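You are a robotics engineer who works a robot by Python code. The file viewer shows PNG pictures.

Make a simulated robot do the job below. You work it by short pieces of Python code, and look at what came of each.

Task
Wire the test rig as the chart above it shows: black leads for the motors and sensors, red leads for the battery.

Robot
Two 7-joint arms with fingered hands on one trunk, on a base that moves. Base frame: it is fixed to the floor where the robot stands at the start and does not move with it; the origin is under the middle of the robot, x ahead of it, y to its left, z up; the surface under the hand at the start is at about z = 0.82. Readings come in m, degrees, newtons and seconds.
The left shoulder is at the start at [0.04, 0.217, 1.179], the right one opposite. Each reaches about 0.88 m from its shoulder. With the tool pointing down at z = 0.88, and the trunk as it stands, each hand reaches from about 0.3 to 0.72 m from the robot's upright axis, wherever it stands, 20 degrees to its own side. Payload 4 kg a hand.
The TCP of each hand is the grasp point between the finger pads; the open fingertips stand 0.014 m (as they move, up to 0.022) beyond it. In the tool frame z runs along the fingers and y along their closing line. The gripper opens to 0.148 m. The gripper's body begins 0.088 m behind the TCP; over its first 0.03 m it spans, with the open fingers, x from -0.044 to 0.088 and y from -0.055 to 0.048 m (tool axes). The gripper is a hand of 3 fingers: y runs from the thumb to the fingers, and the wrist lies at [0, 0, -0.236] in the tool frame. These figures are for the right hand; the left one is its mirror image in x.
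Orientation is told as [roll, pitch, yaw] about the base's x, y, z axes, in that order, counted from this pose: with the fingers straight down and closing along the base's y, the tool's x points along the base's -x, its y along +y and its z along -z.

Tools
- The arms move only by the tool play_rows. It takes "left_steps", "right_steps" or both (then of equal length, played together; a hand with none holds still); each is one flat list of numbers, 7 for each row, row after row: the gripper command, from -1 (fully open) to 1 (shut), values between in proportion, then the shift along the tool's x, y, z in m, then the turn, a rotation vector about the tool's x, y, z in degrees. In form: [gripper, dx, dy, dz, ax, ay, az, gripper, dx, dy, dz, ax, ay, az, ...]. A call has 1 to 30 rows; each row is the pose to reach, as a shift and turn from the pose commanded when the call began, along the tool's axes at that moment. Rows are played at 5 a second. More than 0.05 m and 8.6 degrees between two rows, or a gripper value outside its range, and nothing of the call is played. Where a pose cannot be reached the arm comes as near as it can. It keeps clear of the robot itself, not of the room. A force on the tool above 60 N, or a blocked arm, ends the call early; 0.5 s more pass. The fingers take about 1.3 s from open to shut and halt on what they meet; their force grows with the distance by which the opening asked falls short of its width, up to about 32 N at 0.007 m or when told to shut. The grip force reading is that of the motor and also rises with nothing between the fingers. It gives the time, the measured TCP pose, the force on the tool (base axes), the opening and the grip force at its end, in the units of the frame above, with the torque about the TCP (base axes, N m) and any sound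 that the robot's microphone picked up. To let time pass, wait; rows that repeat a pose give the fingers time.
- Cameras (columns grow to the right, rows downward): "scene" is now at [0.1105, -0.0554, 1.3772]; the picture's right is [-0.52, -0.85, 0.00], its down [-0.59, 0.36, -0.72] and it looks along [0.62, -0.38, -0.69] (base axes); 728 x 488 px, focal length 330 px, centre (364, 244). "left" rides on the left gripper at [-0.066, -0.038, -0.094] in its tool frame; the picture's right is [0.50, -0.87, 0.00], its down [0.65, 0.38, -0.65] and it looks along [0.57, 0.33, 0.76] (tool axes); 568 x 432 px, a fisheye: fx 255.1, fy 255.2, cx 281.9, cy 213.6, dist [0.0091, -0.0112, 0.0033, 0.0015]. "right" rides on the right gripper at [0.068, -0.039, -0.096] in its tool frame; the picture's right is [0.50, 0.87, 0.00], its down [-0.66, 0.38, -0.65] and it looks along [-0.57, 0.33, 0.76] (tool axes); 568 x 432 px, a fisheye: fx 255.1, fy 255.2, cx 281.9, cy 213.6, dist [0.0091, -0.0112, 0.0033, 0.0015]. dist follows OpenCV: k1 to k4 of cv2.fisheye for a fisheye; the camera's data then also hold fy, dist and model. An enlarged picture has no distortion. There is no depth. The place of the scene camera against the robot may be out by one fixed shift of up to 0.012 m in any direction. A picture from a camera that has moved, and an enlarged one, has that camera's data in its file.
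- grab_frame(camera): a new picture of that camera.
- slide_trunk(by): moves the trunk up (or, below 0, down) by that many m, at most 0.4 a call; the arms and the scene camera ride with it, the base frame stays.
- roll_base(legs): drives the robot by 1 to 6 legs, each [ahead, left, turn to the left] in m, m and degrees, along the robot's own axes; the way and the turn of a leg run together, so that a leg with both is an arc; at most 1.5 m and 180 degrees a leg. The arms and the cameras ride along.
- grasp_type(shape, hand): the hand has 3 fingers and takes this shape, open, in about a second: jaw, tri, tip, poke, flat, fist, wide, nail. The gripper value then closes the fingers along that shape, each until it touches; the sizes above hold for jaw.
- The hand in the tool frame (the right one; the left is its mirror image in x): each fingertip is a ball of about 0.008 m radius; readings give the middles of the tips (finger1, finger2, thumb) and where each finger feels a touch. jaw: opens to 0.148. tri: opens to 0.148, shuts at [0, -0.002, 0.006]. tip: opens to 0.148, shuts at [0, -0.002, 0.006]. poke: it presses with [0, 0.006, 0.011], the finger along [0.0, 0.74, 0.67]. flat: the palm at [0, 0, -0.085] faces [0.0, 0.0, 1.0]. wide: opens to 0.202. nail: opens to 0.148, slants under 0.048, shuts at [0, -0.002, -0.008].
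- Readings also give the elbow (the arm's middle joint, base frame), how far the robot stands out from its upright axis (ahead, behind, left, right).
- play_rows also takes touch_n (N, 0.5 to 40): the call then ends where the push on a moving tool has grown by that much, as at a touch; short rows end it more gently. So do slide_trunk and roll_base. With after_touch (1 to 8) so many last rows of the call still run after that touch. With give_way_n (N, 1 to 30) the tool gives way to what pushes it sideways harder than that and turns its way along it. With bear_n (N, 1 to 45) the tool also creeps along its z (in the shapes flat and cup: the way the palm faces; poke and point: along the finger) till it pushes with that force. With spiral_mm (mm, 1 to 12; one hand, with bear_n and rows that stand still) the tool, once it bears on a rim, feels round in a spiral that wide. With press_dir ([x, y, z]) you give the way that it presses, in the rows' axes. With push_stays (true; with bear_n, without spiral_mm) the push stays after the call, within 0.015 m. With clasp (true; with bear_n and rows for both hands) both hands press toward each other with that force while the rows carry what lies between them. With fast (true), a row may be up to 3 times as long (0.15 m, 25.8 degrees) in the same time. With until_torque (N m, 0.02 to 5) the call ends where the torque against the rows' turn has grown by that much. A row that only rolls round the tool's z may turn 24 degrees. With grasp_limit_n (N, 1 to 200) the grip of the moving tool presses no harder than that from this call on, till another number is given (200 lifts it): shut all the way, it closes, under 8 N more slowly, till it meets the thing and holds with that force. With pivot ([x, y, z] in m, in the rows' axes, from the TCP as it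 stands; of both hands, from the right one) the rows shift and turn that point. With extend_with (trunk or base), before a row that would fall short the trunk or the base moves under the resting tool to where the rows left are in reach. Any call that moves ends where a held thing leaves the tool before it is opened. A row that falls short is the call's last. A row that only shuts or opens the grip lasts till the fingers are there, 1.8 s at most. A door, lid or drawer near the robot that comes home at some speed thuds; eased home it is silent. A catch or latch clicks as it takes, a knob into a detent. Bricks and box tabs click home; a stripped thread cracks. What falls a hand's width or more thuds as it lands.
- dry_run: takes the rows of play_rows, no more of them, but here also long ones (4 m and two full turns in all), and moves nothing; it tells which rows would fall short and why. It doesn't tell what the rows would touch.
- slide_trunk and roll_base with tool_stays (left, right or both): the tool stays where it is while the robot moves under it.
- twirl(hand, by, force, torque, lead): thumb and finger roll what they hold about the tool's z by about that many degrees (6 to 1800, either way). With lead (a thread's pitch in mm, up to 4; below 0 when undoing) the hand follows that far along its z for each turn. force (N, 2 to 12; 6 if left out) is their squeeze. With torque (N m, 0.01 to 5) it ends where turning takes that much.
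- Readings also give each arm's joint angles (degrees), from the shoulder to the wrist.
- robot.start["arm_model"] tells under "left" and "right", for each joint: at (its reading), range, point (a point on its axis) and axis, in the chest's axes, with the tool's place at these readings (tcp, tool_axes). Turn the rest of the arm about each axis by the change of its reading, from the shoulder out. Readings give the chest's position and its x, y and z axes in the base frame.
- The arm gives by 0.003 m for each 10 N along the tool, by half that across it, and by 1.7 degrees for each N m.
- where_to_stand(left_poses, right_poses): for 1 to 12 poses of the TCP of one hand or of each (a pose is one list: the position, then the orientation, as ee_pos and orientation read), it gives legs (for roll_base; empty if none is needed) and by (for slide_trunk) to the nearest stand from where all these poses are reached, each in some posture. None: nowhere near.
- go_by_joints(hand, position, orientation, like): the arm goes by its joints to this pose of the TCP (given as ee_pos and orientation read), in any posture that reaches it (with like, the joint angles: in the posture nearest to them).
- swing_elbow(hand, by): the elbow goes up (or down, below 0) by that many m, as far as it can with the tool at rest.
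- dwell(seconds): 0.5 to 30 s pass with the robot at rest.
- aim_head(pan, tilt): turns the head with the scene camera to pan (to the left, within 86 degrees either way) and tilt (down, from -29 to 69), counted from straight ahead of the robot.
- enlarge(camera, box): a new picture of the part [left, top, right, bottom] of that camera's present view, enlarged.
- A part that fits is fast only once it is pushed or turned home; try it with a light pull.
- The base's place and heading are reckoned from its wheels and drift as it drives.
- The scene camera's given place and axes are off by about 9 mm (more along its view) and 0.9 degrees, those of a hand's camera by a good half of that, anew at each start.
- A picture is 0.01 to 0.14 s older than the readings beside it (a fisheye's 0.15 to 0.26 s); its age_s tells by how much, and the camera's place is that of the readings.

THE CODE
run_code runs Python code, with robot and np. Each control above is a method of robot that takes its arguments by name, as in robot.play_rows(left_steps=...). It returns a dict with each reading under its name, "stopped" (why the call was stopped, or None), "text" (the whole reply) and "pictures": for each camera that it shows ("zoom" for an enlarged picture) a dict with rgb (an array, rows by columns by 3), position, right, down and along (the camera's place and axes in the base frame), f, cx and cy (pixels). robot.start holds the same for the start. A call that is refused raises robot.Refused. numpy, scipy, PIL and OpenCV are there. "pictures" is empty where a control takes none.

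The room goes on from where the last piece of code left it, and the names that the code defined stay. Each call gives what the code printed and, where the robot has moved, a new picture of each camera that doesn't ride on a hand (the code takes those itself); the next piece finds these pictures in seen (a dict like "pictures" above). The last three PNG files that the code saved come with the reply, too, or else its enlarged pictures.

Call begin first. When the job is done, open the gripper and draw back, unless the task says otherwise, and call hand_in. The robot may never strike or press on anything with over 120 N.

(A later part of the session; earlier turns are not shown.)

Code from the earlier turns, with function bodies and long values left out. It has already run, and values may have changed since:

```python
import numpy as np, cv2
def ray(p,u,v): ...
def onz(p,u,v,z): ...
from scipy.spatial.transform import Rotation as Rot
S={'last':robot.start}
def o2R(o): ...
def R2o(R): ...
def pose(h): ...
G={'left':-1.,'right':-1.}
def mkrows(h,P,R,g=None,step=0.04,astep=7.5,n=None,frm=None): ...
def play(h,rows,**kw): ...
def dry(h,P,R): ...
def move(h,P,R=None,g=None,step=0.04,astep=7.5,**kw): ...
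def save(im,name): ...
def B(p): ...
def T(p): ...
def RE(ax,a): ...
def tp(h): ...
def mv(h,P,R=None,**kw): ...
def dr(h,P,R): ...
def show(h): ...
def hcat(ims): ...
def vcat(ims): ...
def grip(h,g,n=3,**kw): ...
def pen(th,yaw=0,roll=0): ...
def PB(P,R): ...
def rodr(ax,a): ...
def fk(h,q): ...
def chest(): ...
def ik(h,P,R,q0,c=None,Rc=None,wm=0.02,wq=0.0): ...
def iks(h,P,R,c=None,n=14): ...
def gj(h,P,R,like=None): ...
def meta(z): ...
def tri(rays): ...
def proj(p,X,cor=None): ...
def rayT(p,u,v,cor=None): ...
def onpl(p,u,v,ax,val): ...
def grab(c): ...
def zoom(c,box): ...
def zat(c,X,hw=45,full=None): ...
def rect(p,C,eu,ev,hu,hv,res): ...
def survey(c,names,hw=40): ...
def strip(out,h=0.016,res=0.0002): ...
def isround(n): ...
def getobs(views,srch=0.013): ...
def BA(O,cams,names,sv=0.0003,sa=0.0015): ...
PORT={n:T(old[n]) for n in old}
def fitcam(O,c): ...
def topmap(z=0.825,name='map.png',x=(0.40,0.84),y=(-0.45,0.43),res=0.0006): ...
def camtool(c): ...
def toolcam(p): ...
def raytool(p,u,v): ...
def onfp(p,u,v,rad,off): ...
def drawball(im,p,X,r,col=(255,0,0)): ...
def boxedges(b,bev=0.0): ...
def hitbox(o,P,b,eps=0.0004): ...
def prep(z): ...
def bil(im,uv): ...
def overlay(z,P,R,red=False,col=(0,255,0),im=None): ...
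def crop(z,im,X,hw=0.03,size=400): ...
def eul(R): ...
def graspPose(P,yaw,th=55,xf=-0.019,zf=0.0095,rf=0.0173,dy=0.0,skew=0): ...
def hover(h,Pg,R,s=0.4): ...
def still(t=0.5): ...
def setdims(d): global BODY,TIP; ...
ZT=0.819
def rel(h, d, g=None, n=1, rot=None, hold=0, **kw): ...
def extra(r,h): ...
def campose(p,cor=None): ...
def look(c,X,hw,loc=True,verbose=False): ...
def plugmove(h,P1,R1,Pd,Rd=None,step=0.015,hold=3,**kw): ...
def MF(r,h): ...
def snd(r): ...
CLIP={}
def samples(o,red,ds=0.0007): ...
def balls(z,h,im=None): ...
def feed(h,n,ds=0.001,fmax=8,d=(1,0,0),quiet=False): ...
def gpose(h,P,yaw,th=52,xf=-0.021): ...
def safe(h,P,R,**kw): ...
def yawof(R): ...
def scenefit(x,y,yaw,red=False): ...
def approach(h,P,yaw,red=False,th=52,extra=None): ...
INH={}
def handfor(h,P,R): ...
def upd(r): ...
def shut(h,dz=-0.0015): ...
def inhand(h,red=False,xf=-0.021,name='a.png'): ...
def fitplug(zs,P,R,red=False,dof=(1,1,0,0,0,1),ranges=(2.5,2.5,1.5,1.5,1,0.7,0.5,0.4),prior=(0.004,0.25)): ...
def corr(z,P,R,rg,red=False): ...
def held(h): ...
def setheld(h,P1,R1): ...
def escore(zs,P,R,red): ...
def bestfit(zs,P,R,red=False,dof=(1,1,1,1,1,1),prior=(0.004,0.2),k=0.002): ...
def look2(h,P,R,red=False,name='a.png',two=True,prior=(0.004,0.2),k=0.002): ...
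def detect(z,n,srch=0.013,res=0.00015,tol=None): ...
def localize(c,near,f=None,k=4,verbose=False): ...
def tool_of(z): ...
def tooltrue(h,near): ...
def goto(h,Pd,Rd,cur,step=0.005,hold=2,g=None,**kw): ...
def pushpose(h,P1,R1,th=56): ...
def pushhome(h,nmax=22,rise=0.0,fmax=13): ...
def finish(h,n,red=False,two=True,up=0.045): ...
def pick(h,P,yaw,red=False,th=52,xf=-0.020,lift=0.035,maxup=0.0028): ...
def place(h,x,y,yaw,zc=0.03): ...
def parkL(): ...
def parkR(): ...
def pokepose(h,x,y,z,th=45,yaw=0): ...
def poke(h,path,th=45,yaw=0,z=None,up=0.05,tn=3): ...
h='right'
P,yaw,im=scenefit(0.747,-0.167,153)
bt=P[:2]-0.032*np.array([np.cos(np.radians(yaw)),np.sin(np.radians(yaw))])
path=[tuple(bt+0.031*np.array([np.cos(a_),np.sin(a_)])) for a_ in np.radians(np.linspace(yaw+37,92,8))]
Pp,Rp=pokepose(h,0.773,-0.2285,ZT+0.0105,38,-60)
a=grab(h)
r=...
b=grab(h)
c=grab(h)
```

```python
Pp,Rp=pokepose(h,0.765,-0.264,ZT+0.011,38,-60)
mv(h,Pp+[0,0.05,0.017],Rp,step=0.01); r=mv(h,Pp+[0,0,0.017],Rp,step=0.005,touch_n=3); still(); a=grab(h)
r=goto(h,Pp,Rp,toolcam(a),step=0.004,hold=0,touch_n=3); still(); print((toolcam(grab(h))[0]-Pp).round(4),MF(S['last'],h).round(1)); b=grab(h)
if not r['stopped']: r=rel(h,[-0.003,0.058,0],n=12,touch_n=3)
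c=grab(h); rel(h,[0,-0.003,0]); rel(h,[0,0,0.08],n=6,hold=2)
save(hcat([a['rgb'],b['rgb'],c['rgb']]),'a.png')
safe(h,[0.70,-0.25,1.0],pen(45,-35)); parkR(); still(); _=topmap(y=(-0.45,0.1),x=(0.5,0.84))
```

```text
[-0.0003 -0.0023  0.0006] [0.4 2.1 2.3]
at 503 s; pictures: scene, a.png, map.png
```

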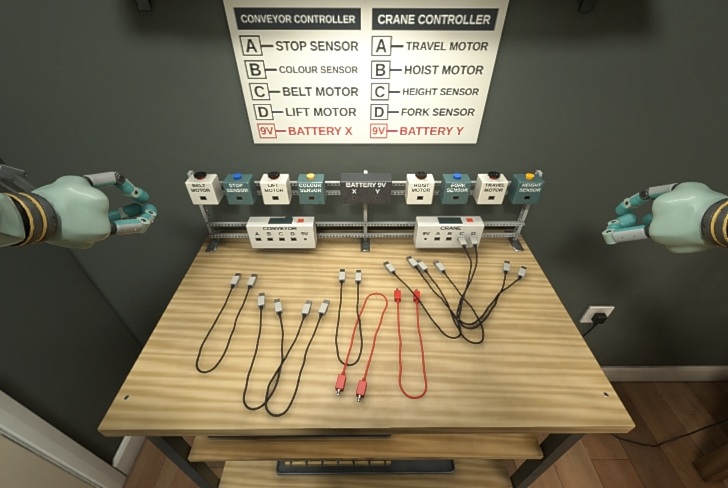

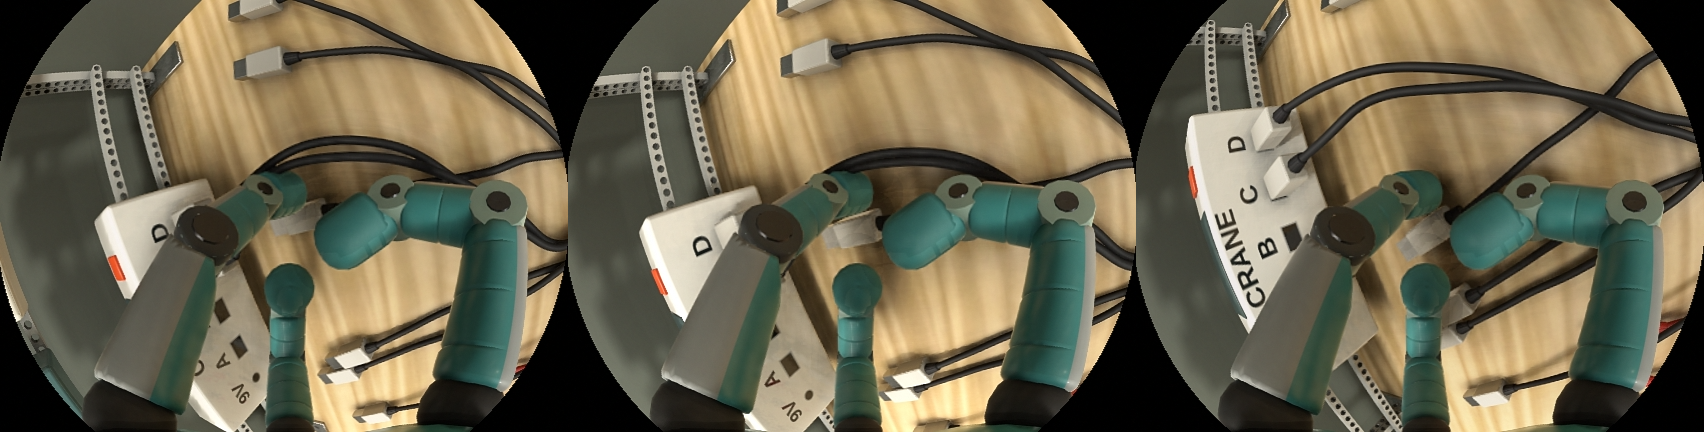

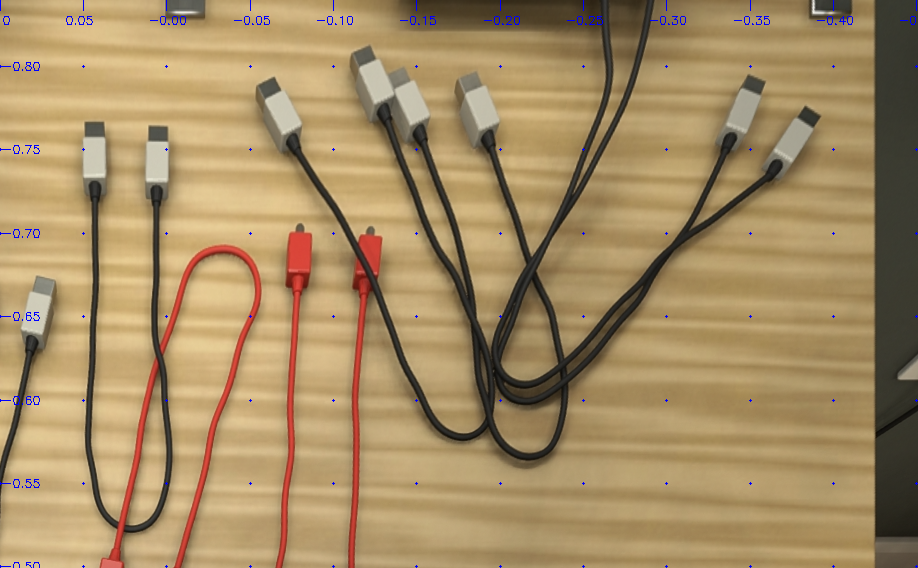

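```python
upd(robot.grasp_type(shape='jaw',hand='right')); G['right']=-1; grip('right',0.6,5)
P,yaw,im=scenefit(0.783,-0.183,22)
P,yaw=approach('right',P,yaw,extra=im); show('right')
import shutil; shutil.copy('a.png','b.png')
pick('right',P,yaw,lift=0.045)
```

```text
scene [ 0.7806 -0.183   0.825 ] [ 0.   0.  21.9] 0.96 268
flat [ 0.7807 -0.1823  0.825 ] [ 0.   0.  21.6] 0.95 251
free [ 0.7812 -0.1818  0.8245] [-1.8 -3.  19.8] 1.0 257
right T pos [ 0.7504 -0.2196  0.8831] ori [-52.   -0.2 112.1] F [ 0.3  0.  -0.7] w 0.0298 gf 0.0 elbow [ 0.35 -0.45  1.03] q [58.2, 44.0, -65.7, 92.2, 58.2, -50.9, -136.9]
low [ 0.7812 -0.1817  0.825 ] [ 0.   0.  21.6] 0.88 195
STOP stopped in row 8 (right hand): the force on the tool changed by as much as was asked; the commanded pose now lies on the row's line, as far along as the tool got
down at [-0.0001 -0.0012  0.0023] [ 0.   0.  22.3] [ 0.7 -0.1  1.8]
shut 0.0028 20.4 [ 0.7 -0.9  2.8] [[0.0079, 0.0065, 0.0052], [-0.0061, 0.0054, 0.0047], [-0.0004, 0.0033, 0.0071]]
lift 0.0027 [-0.3  0.2  0.2] [[0.0062, 0.0056, 0.0055], [-0.0056, 0.0047, 0.0049], [0.0, 0.0039, 0.0058]]
inhand [ 0.0194 -0.0011 -0.0148] [-1.3  1.1 -0.1] 0.91 106
at 522 s; pictures: scene, b.png, a.png
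```

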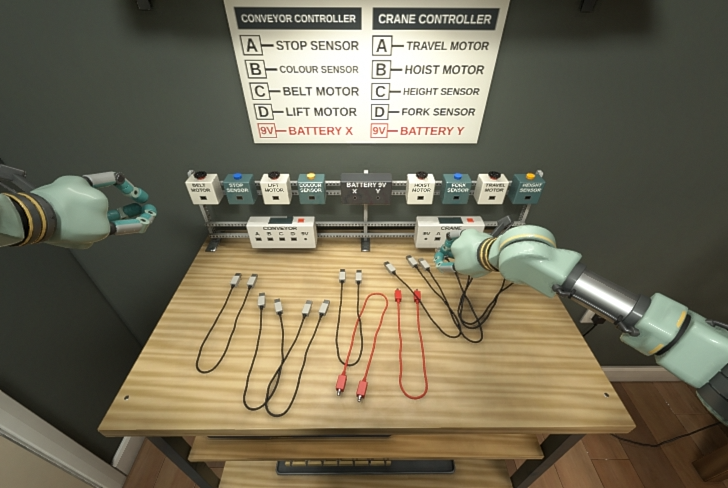

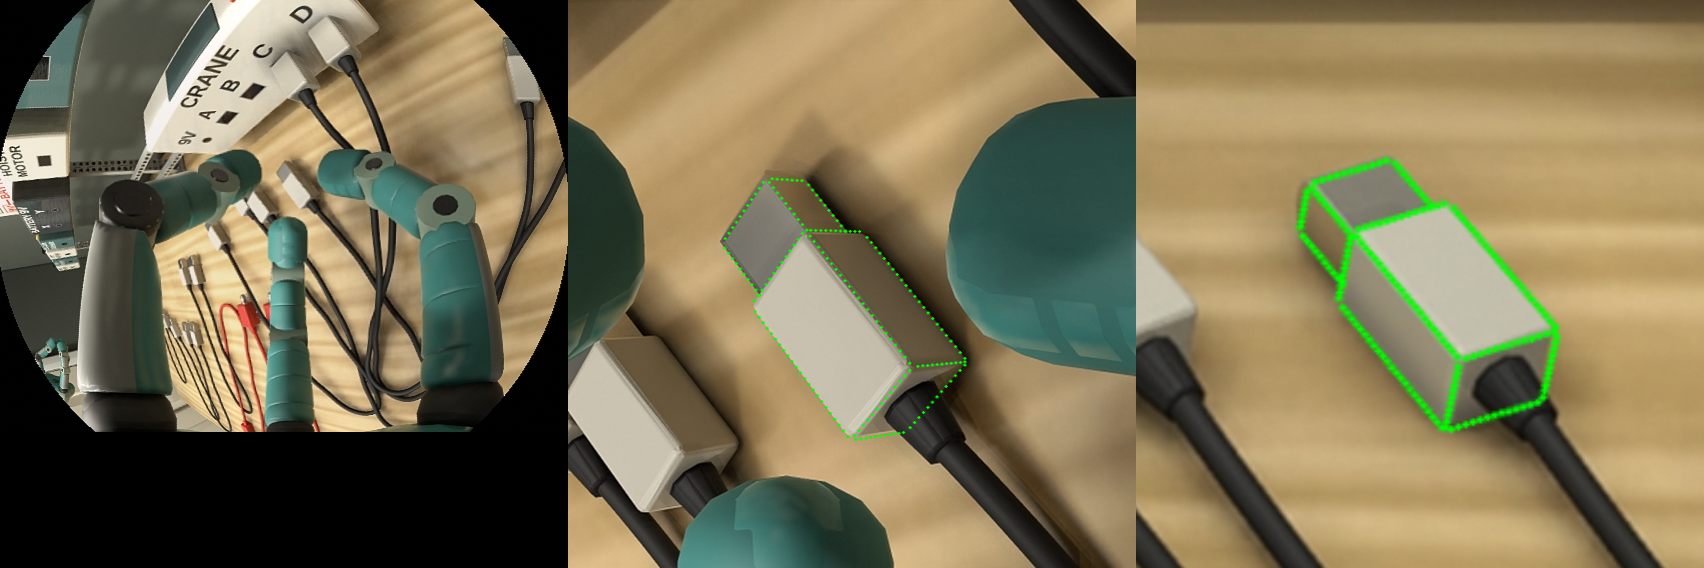

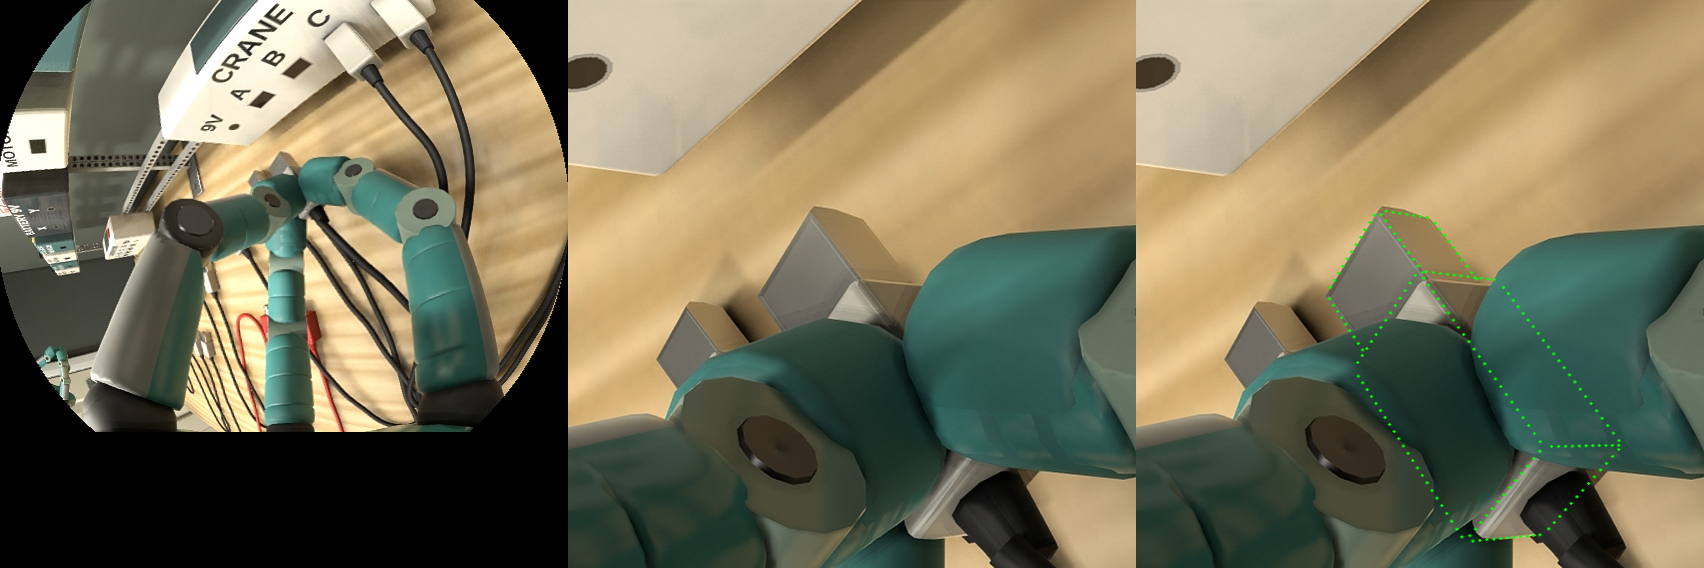

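```python
def deepen(h,dx=0.0):
    R=tp(h)[1]; fw=np.array([R[0,2],R[1,2],0]); fw/=np.linalg.norm(fw)
    r=rel(h,fw*dx,g=0.78,hold=3); z0=toolcam(grab(h))[0][2]
    r=rel(h,[0,0,-0.008],n=8,touch_n=2); still(); z1=toolcam(grab(h))[0][2]; print('deeper by',round(z0-z1,4),'z over axis',round(z1-ZT-0.006,4),S['last'][h+'_width'])
    r=rel(h,[0,0,-0.0003],g=1,n=1,hold=6,grasp_limit_n=20); print('shut',r[h+'_width'],r[h+'_finger_force'],MF(r,h).round(1),r.get(h+'_touch'))
Rh=pen(52,4); Ph=np.array([0.785,-0.194,ZT+0.006])-Rh@INH[h][0]
mv(h,Ph+[0,0,0.02],Rh,step=0.01); r=rel(h,[0,0,-0.024],n=12,touch_n=1.5); rel(h,[0,0,0.0015])
deepen(h,-0.001)
r=rel(h,[0,0,0.045],n=5,hold=2); print('lift',r[h+'_width'],MF(r,h).round(1),r.get(h+'_touch'))
inhand(h,xf=-0.02)
```

```text
STOP stopped in row 9 (right hand): the force on the tool changed by as much as was asked; the commanded pose now lies on the row's line, as far along as the tool got
STOP stopped in row 5 (right hand): the force on the tool changed by as much as was asked; the commanded pose now lies on the row's line, as far along as the tool got
deeper by -0.0 z over axis 0.0269 0.0156
shut 0.0 19.6 [ 0.1 -0.   0.6] None
lift 0.0 [ 0.1 -0.5  0. ] None
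inhand [ 0.0204 -0.0033 -0.0154] [0.  1.6 2.4] 0.95 40
at 534 s; pictures: scene, a.png
```

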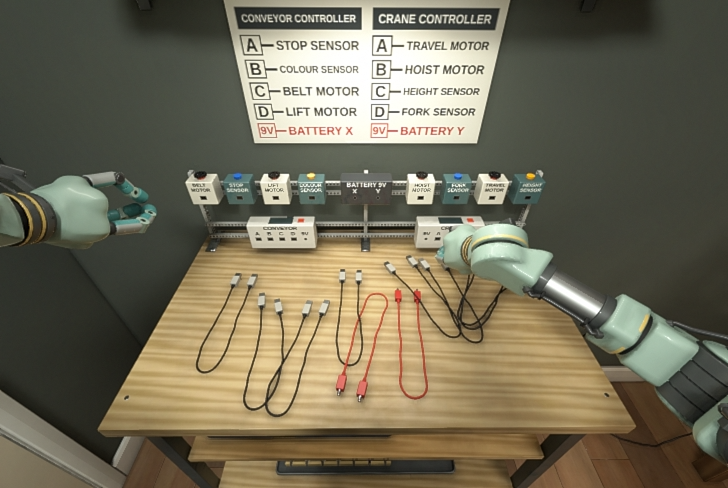

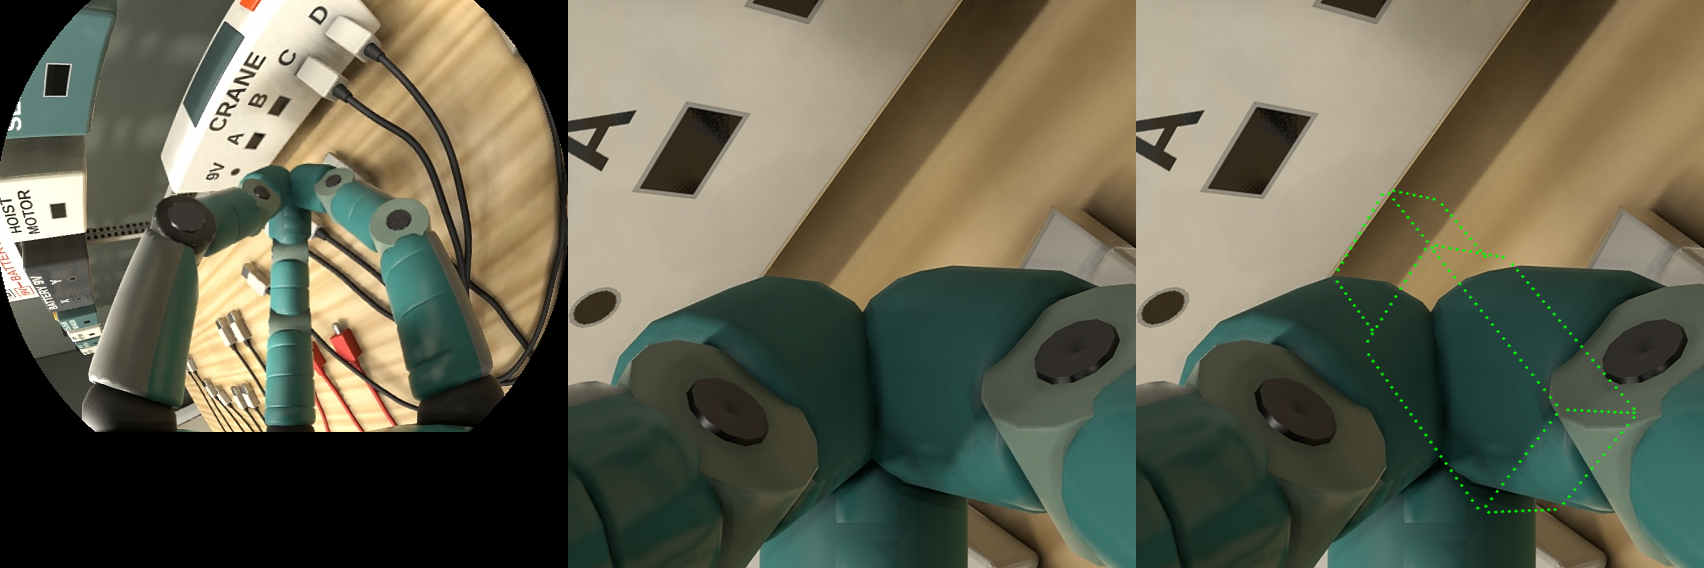

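```python
grip(h,0.6,3); a=grab(h)
parkR(); still(); _=topmap(y=(-0.45,0.1),x=(0.5,0.84))
save(hcat([a['rgb'],zat('scene',[0.77,-0.2,0.84],60)['rgb']]),'a.png')
```

```text
at 541 s; pictures: scene, map.png, a.png
```

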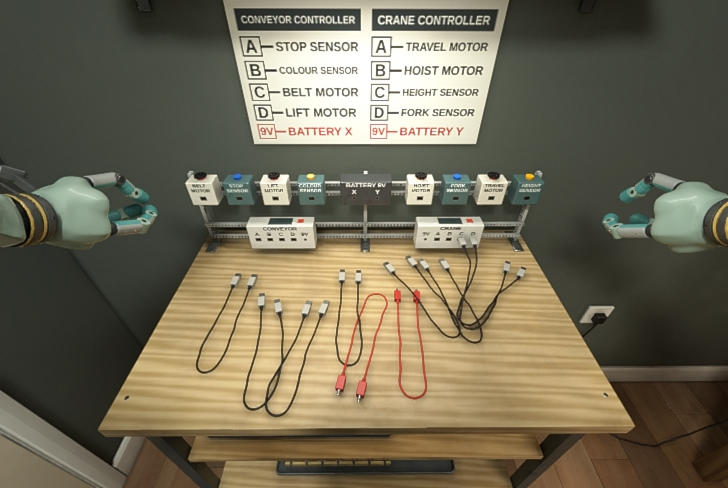

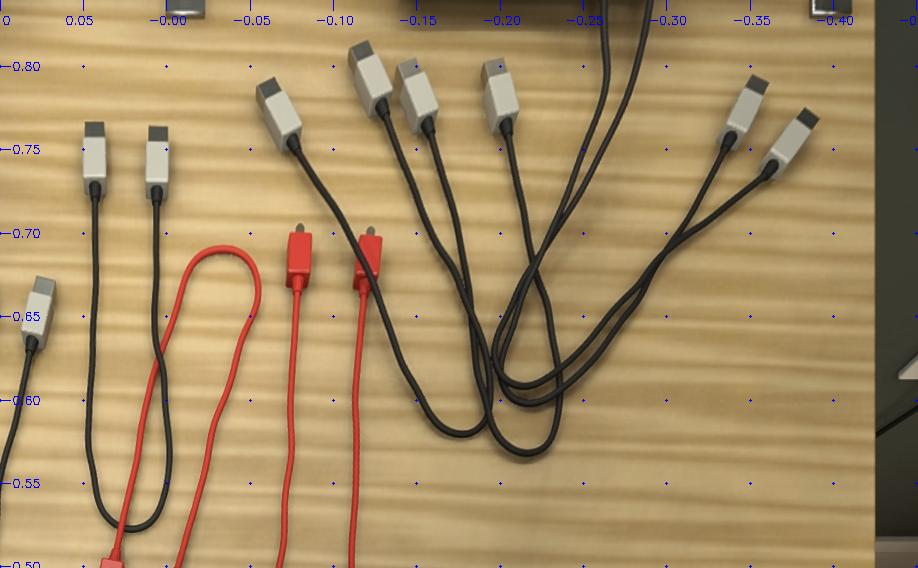

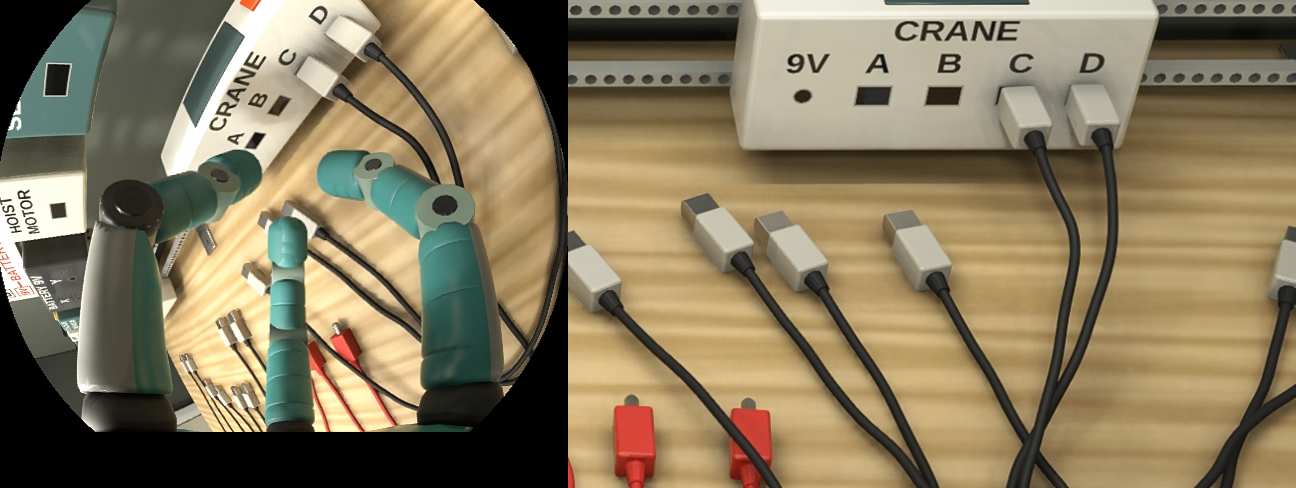

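```python
safe(h,[0.74,-0.245,0.98],pen(56)); safe(h,[0.77,-0.255,0.925],pen(56))
def sideL(P=(0.72,-0.03,0.92)):
    if tp('left')[0][1]>0.15: safe('left',[0.69,0.08,1.0],pen(65,-45))
    safe('left',P,pen(65,-65))
sideL(); still(0.6)
CLIP['x']=0.001
P1,R1=look2(h,PORT['kC']-[0.002,0,0],np.eye(3)); print((P1-PORT['kC']).round(4))
save(hcat([z['rgb'] for z in S['zs']]),'b.png')
P1,R1=look2(h,PORT['kD']-[0.001,0,0],np.eye(3),name=None); print((P1-PORT['kD']).round(4))
```

```text
plug [ 0.8241 -0.239   0.8689] [-3.8 -1.8  6. ] 0.92 408 5.5
[-0.0007 -0.0001 -0.0001]
plug [ 0.825  -0.2669  0.8689] [-2.8 -1.1  0.9] 0.91 339 4.86
[ 0.0002 -0.     -0.0001]
at 549 s; pictures: scene, a.png, b.png
```

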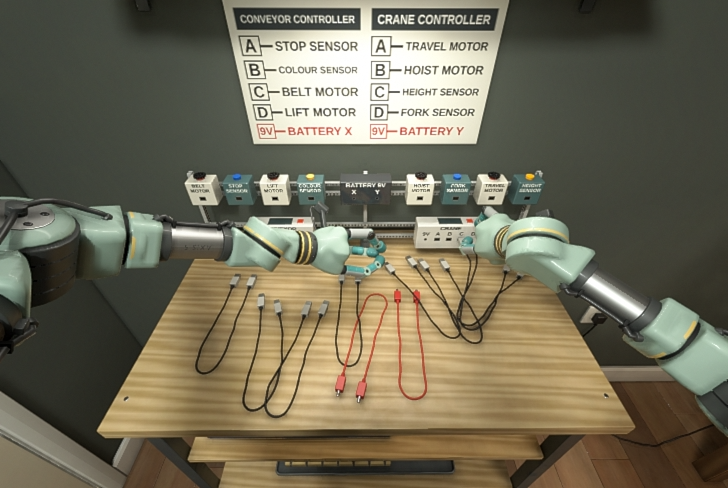

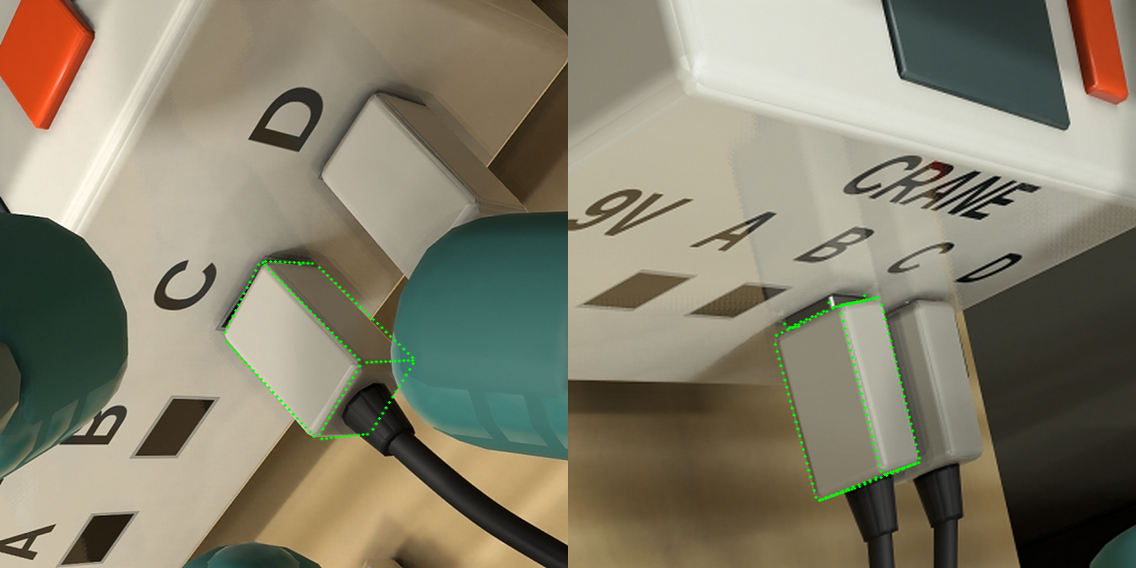

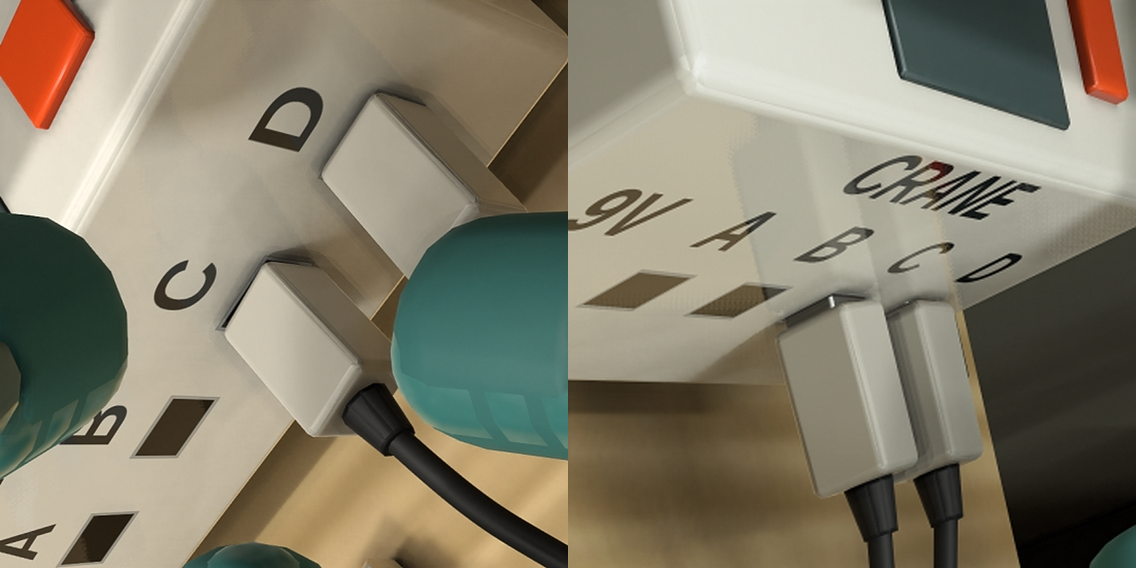

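```python
CLIP.clear()
def pick(h,P,yaw,red=False,th=52,xf=-0.0205,lift=0.035,side=0.0,maxup=0.0015):
    Pg,Rg=gpose(h,P,yaw,th,xf); sv=RE('z',yaw)@np.array([0,side,0])
    mv(h,Pg+sv+[0,0,0.04],Rg)
    if side: mv(h,Pg+sv+[0,0,0.015],Rg,step=0.008); mv(h,Pg+[0,0,0.014],Rg,step=0.005)
    else: mv(h,Pg+[0,0,0.012],Rg)
    still(0.6)
    z=look(h,P-RE('z',yaw)[:,0]*0.008,62,loc=False)
    P1,R1,sc,n=fitplug([z],P,RE('z',yaw),red,ranges=(2.5,2,1.5,1,.7,.5,.4)); print('low',P1.round(4),eul(R1),round(sc,2),n,MF(S['last'],h).round(1))
    if np.linalg.norm(P1-P)>0.004 or sc<0.7: 
        save(overlay(z,P1,R1,red),'a.png'); raise RuntimeError('plug moved')
    Pg,_=gpose(h,P1,yaw,th,xf); d=Pg-toolcam(z)[0]
    rel(h,[d[0],d[1],0],hold=1)
    r=rel(h,[0,0,d[2]+0.002],n=6,touch_n=3.5); still()
    z=look(h,P1-RE('z',yaw)[:,0]*0.008,62,loc=False)
    P2,R2,sc,n=fitplug([z],P1,R1,red,dof=(1,1,0,0,0,1),ranges=(2,1.5,1,.7,.5,.4))
    e=RE('z',-yaw)@(toolcam(z)[0]-gpose(h,P2,yaw,th,xf)[0]); print('down at',e.round(4),eul(R2),MF(S['last'],h).round(1))
    if e[2]>0.006:
        save(hcat([grab(h)['rgb'],overlay(z,P2,R2,red)]),'a.png'); raise RuntimeError('too high')
    r=rel(h,RE('z',yaw)@np.array([-e[0],-e[1],0])*0.8,g=0.78,hold=3)
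    r=rel(h,[0,0,-e[2]-0.005],n=8,touch_n=2.5); still()
    ez=toolcam(grab(h))[0][2]-Pg[2]; print('narrow, down at',round(ez,4),MF(S['last'],h).round(1))
    if ez>maxup:
        save(hcat([grab(h)['rgb'],look(h,P2,62,loc=False)['rgb']]),'a.png'); raise RuntimeError('too high')
    r=rel(h,[0,0,-0.0003],g=1,n=1,hold=6,grasp_limit_n=20); print('shut',r[h+'_width'],r[h+'_finger_force'],MF(r,h).round(1),r.get(h+'_touch'))
    if side: rel(h,[0,0,0.015],n=3); rel(h,sv+[0,0,0.005],n=4); lift-=0.02
    r=rel(h,[0,0,lift],n=5,hold=2); print('lift',r[h+'_width'],MF(r,h).round(1),r.get(h+'_touch'))
    inhand(h,red,xf)
mv('left',[0.71,0.03,0.97],pen(65,-60))
mv(h,[0.72,-0.30,1.0],pen(56)); still()
P,yaw,im=scenefit(0.79,-0.198,11)
P,yaw=approach('right',P,yaw,extra=im); shutil.copy('a.png','b.png')
pick('right',P,yaw,lift=0.05,side=0.028)
```

```text
scene [ 0.7891 -0.1972  0.825 ] [ 0.   0.  13.7] 0.94 268
flat [ 0.7896 -0.1967  0.825 ] [ 0.   0.  13.5] 0.98 250
free [ 0.79   -0.1964  0.8246] [-1.3 -2.9 11.7] 0.98 255
low [ 0.7899 -0.1965  0.825 ] [ 0.   0.  13.2] 0.87 180 [-0.2  0.5 -0.1]
down at [ 0.0005 -0.0004  0.0018] [ 0.   0.  13.1] [0.4 0.2 1.1]
STOP stopped in row 8 (right hand): the force on the tool changed by as much as was asked; the commanded pose now lies on the row's line, as far along as the tool got
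narrow, down at -0.0016 [0.5 0.2 2.8]
shut 0.0054 19.7 [0.9 0.5 2.2] [[0.0066, 0.0049, 0.0043], [-0.0076, 0.0054, 0.0057], [-0.0006, 0.0005, 0.0072]]
lift 0.0055 [-0.   0.3  0.3] [[0.0072, 0.0055, 0.0054], [-0.0068, 0.005, 0.005], [0.0005, 0.002, 0.0071]]
inhand [ 0.0208 -0.0007 -0.0135] [-0.6 -2.2 -2.4] 0.89 107
at 574 s; pictures: scene, b.png, a.png
```

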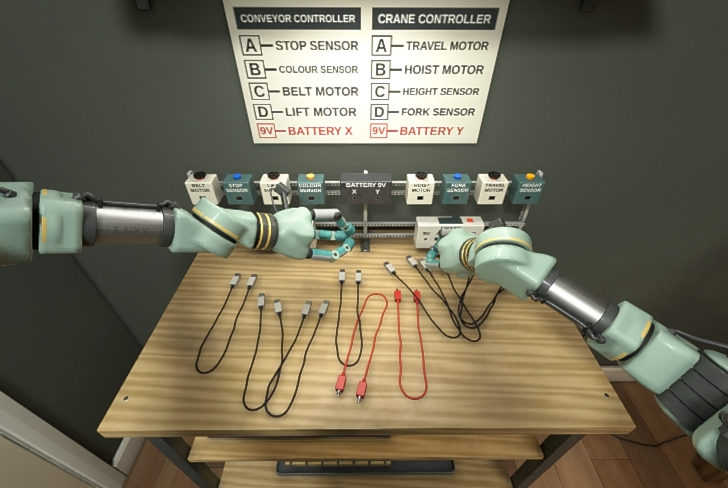

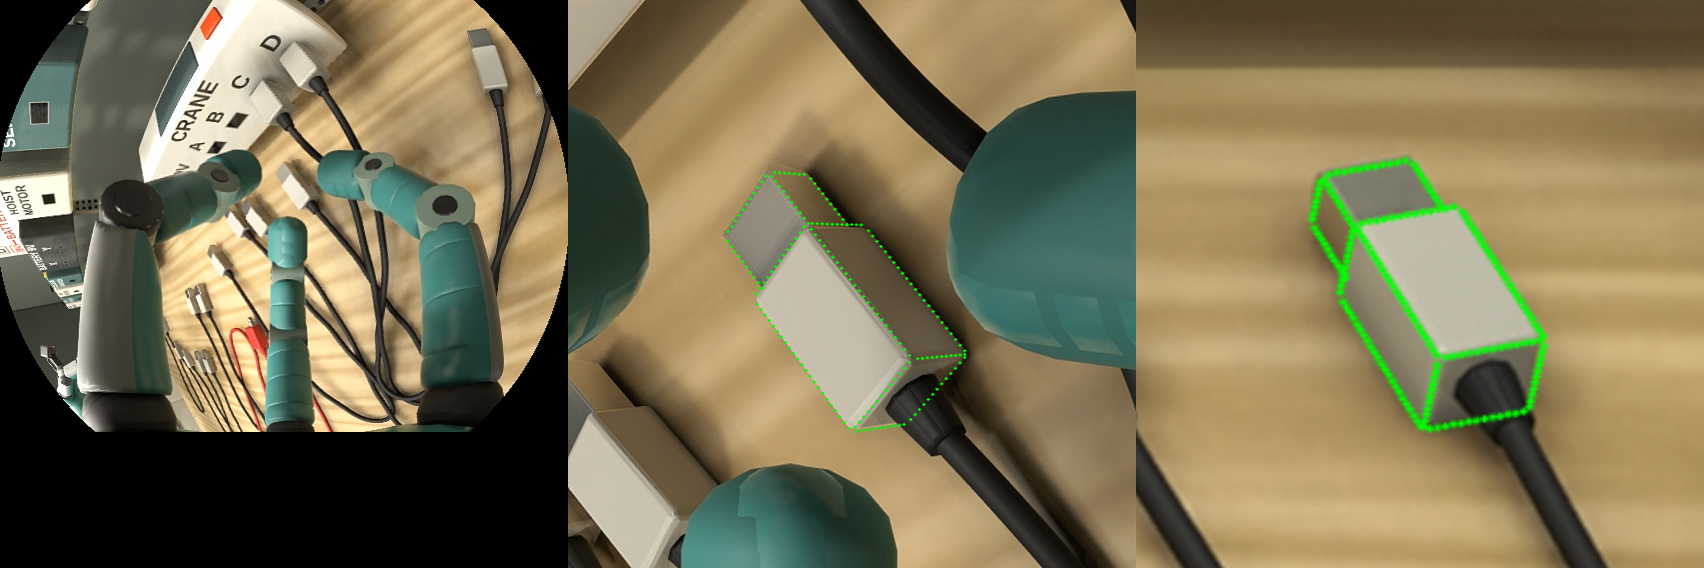

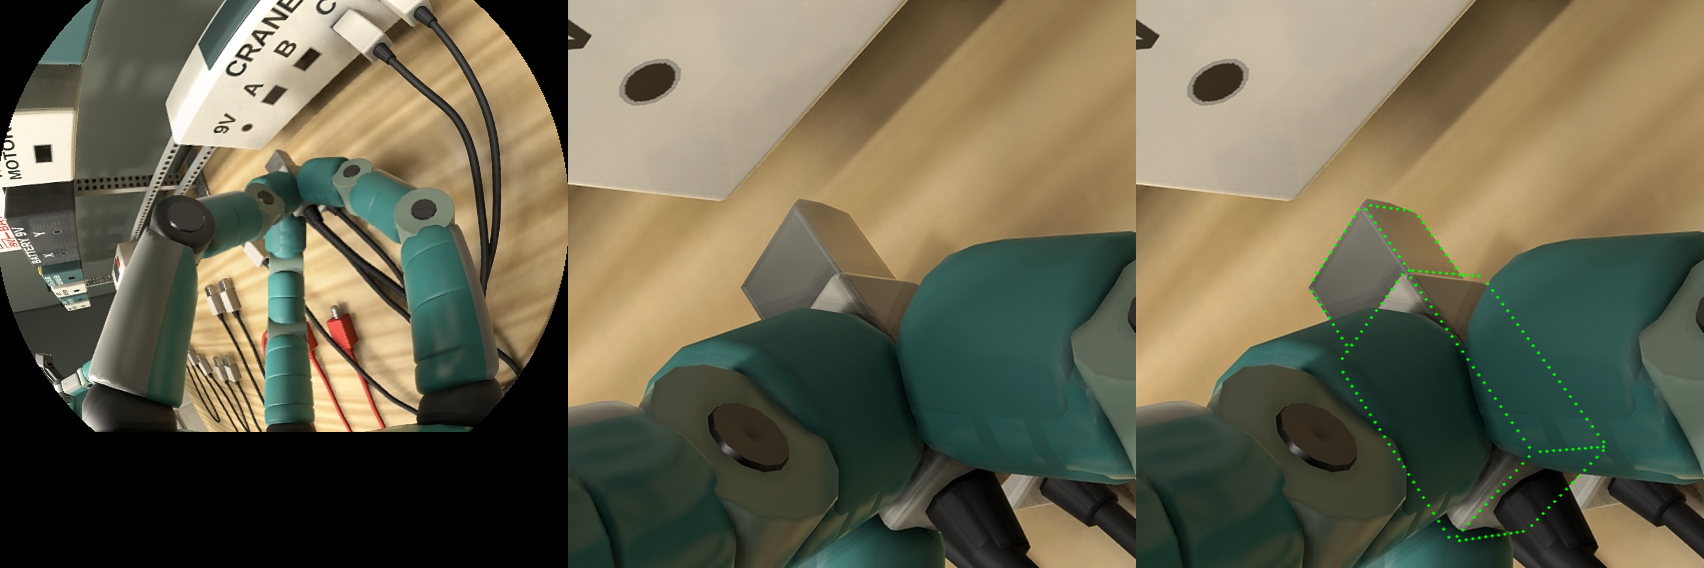

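```python
def align(h,n,red=False,Rd=None,pre=(-0.036,0,0.018),gap=0.016):
    Rd=np.eye(3) if Rd is None else Rd
    CLIP.clear()
    Ph,Rh=handfor(h,PORT[n]+pre,Rd); safe(h,Ph,Rh,step=0.012); still(0.6)
    P1,R1=look2(h,*held(h),red,name='b.png',k=0.003); setheld(h,P1,R1)
    if np.linalg.norm(Rot.from_matrix(R1@Rd.T).as_rotvec(degrees=True))>20: raise RuntimeError('turned a lot')
    Pd=PORT[n]-[gap,0,0]
    r=plugmove(h,P1,R1,Pd-[0.002,0,0],Rd,step=0.005)
    if r['stopped']: raise RuntimeError(r['stopped'])
    P1,R1=look2(h,*held(h),red); setheld(h,P1,R1); print('off',(P1-PORT[n]).round(4),MF(r,h).round(1),r[h+'_width'])
    r=plugmove(h,P1,R1,Pd,Rd,step=0.005)
    P1,R1=look2(h,Pd,Rd,red); setheld(h,P1,R1); print('off',(P1-PORT[n]).round(4),'nose',(P1+R1[:,0]*0.012-PORT[n]).round(4),MF(r,h).round(1)); show(h)
    return P1,R1
n='kB'
sideL((0.72,PORT[n][1]+0.21,0.92))
P1,R1=align(h,n)
```

```text
plug [ 0.7873 -0.2119  0.8872] [-0.8  1.6  0.7] 0.87 265 5.27
inhand [ 0.02   -0.0009 -0.0131] [-1.1 -0.4 -1.6]
plug [ 0.807  -0.21    0.8693] [-1.   1.1  0.2] 0.94 231 4.31
inhand [ 0.0197 -0.0009 -0.0133] [-2.2  0.6 -1.6]
off [-0.0178  0.0009  0.0003] [ 0.3 -0.1 -0.2] 0.0054
plug [ 0.8083 -0.2117  0.8687] [0.1 0.3 0. ] 0.86 236 4.25
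inhand [ 0.0197 -0.0009 -0.0131] [-2.   0.9 -1.3]
off [-0.0165 -0.0008 -0.0003] nose [-0.0045 -0.0008 -0.0003] [ 0.1 -0.1 -0.2]
right T pos [ 0.7882 -0.2103  0.8811] ori [-56.6  -2.3  91.3] F [0.7 0.8 0.8] w 0.0054 gf 20.0 elbow [ 0.37 -0.4   0.98] q [51.6, 31.9, -55.5, 89.4, 35.7, -68.0, -108.9]
at 580 s; pictures: scene, b.png, a.png
```

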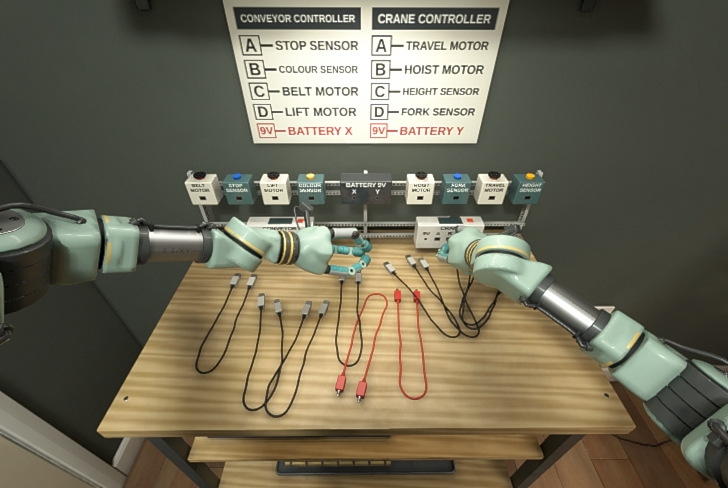

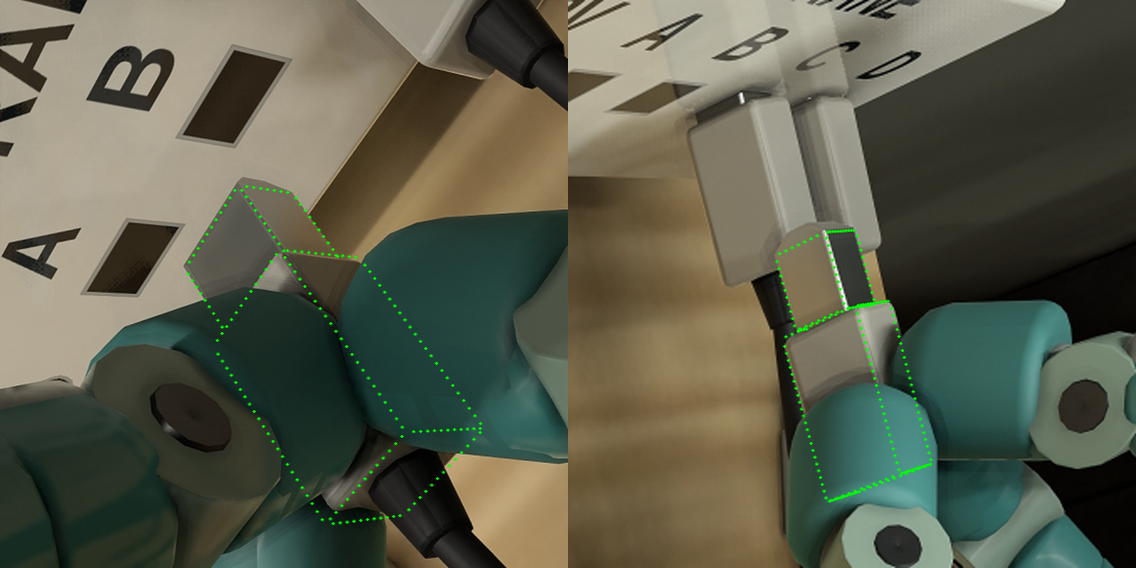

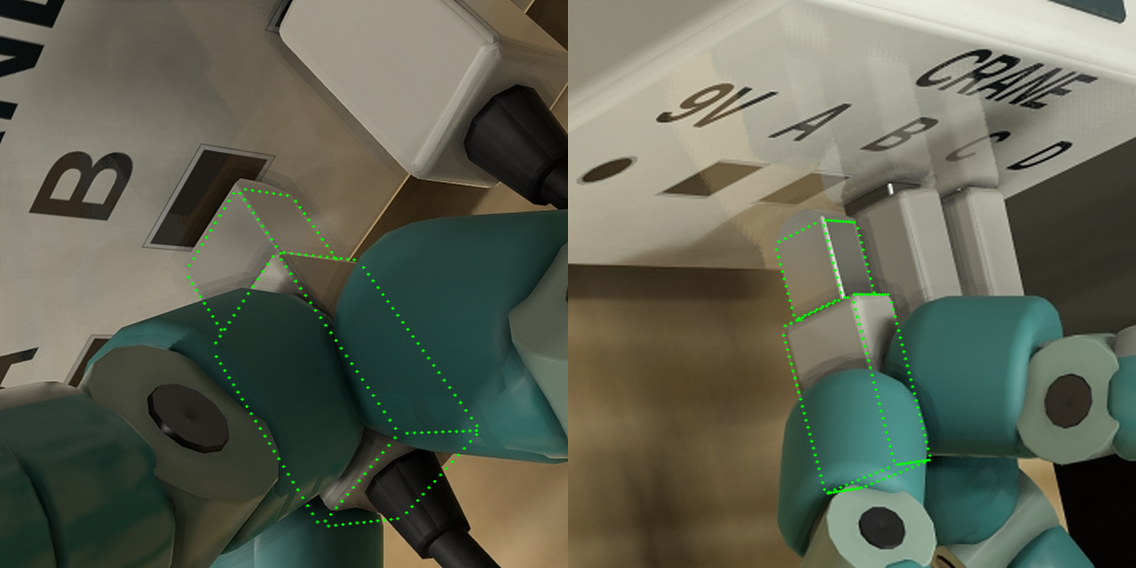

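```python
def stage1(h,n,P1,R1,red=False,gap=0.0072,fmax=6,Rd=None):
    Rd=np.eye(3) if Rd is None else Rd
    e=P1+R1[:,0]*0.008-PORT[n]; rel(h,[0,-0.7*e[1],-0.7*e[2]],hold=1)
    travel=PORT[n][0]-gap-P1[0]; log=[]; s=0
    for i in range(18):
        r=rel(h,[0.001,0,0],hold=3); F=MF(r,h); s+=0.001; log.append(tuple(F.round(1).tolist()))
        if r.get('heard'): log.append(r['heard'])
        if r['stopped'] or np.linalg.norm(F)>fmax or s+F[0]*0.0005>=travel: break
    print(log,r[h+'_width'])
    CLIP['x']=0.005
    est=PORT[n]-[max(0.003,PORT[n][0]-(P1[0]+s+F[0]*0.0005)),0,0]
    P1,R1=look2(h,est,Rd,red,name='b.png'); print('in',(P1-PORT[n]).round(4))
    return P1,R1,F
def letgo(h,n,P1,R1,F,red=False):
    rel(h,[max(-0.003,F[0]*0.0004),0,0],hold=2)
    r=rel(h,[0,0,0],g=0.78,hold=3); F=MF(r,h)
    r=rel(h,[-0.02,0,0],n=5,hold=2); print('open',F.round(1),'back',MF(r,h).round(1))
    P1,R1=look2(h,P1,R1,red); print('stays',(P1-PORT[n]).round(4))
    return P1,R1
P1,R1,F=stage1(h,n,P1,R1)
if PORT[n][0]-P1[0]<0.009: P1,R1=letgo(h,n,P1,R1,F)
```

```text
[(0.0, -0.0, -0.2), (-0.2, -0.1, -0.1), (-0.6, -0.0, -0.1), (-0.4, 0.0, 0.1), (-0.5, -0.5, -0.3), (-1.7, 0.3, 0.5), (-2.4, 0.4, 0.2), (-3.7, 0.5, 0.3), (-5.2, 0.9, 0.4), (-5.2, 0.5, 0.7), (-4.6, 0.4, 0.8), (-5.7, 0.0, 0.5), (-6.3, 0.4, 0.5)] 0.0054
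plug [ 0.818  -0.2111  0.8691] [-1.3  1.6  0.7] 0.98 152 4.82
in [-0.0068 -0.0002  0.0001]
open [-1.5  1.   1.4] back [ 0.2 -0.1 -0.1]
plug [ 0.8185 -0.211   0.8684] [-3.1 -3.2  2.4] 0.83 405 4.84
stays [-0.0063 -0.0001 -0.0006]
at 596 s; pictures: scene, b.png, a.png
```

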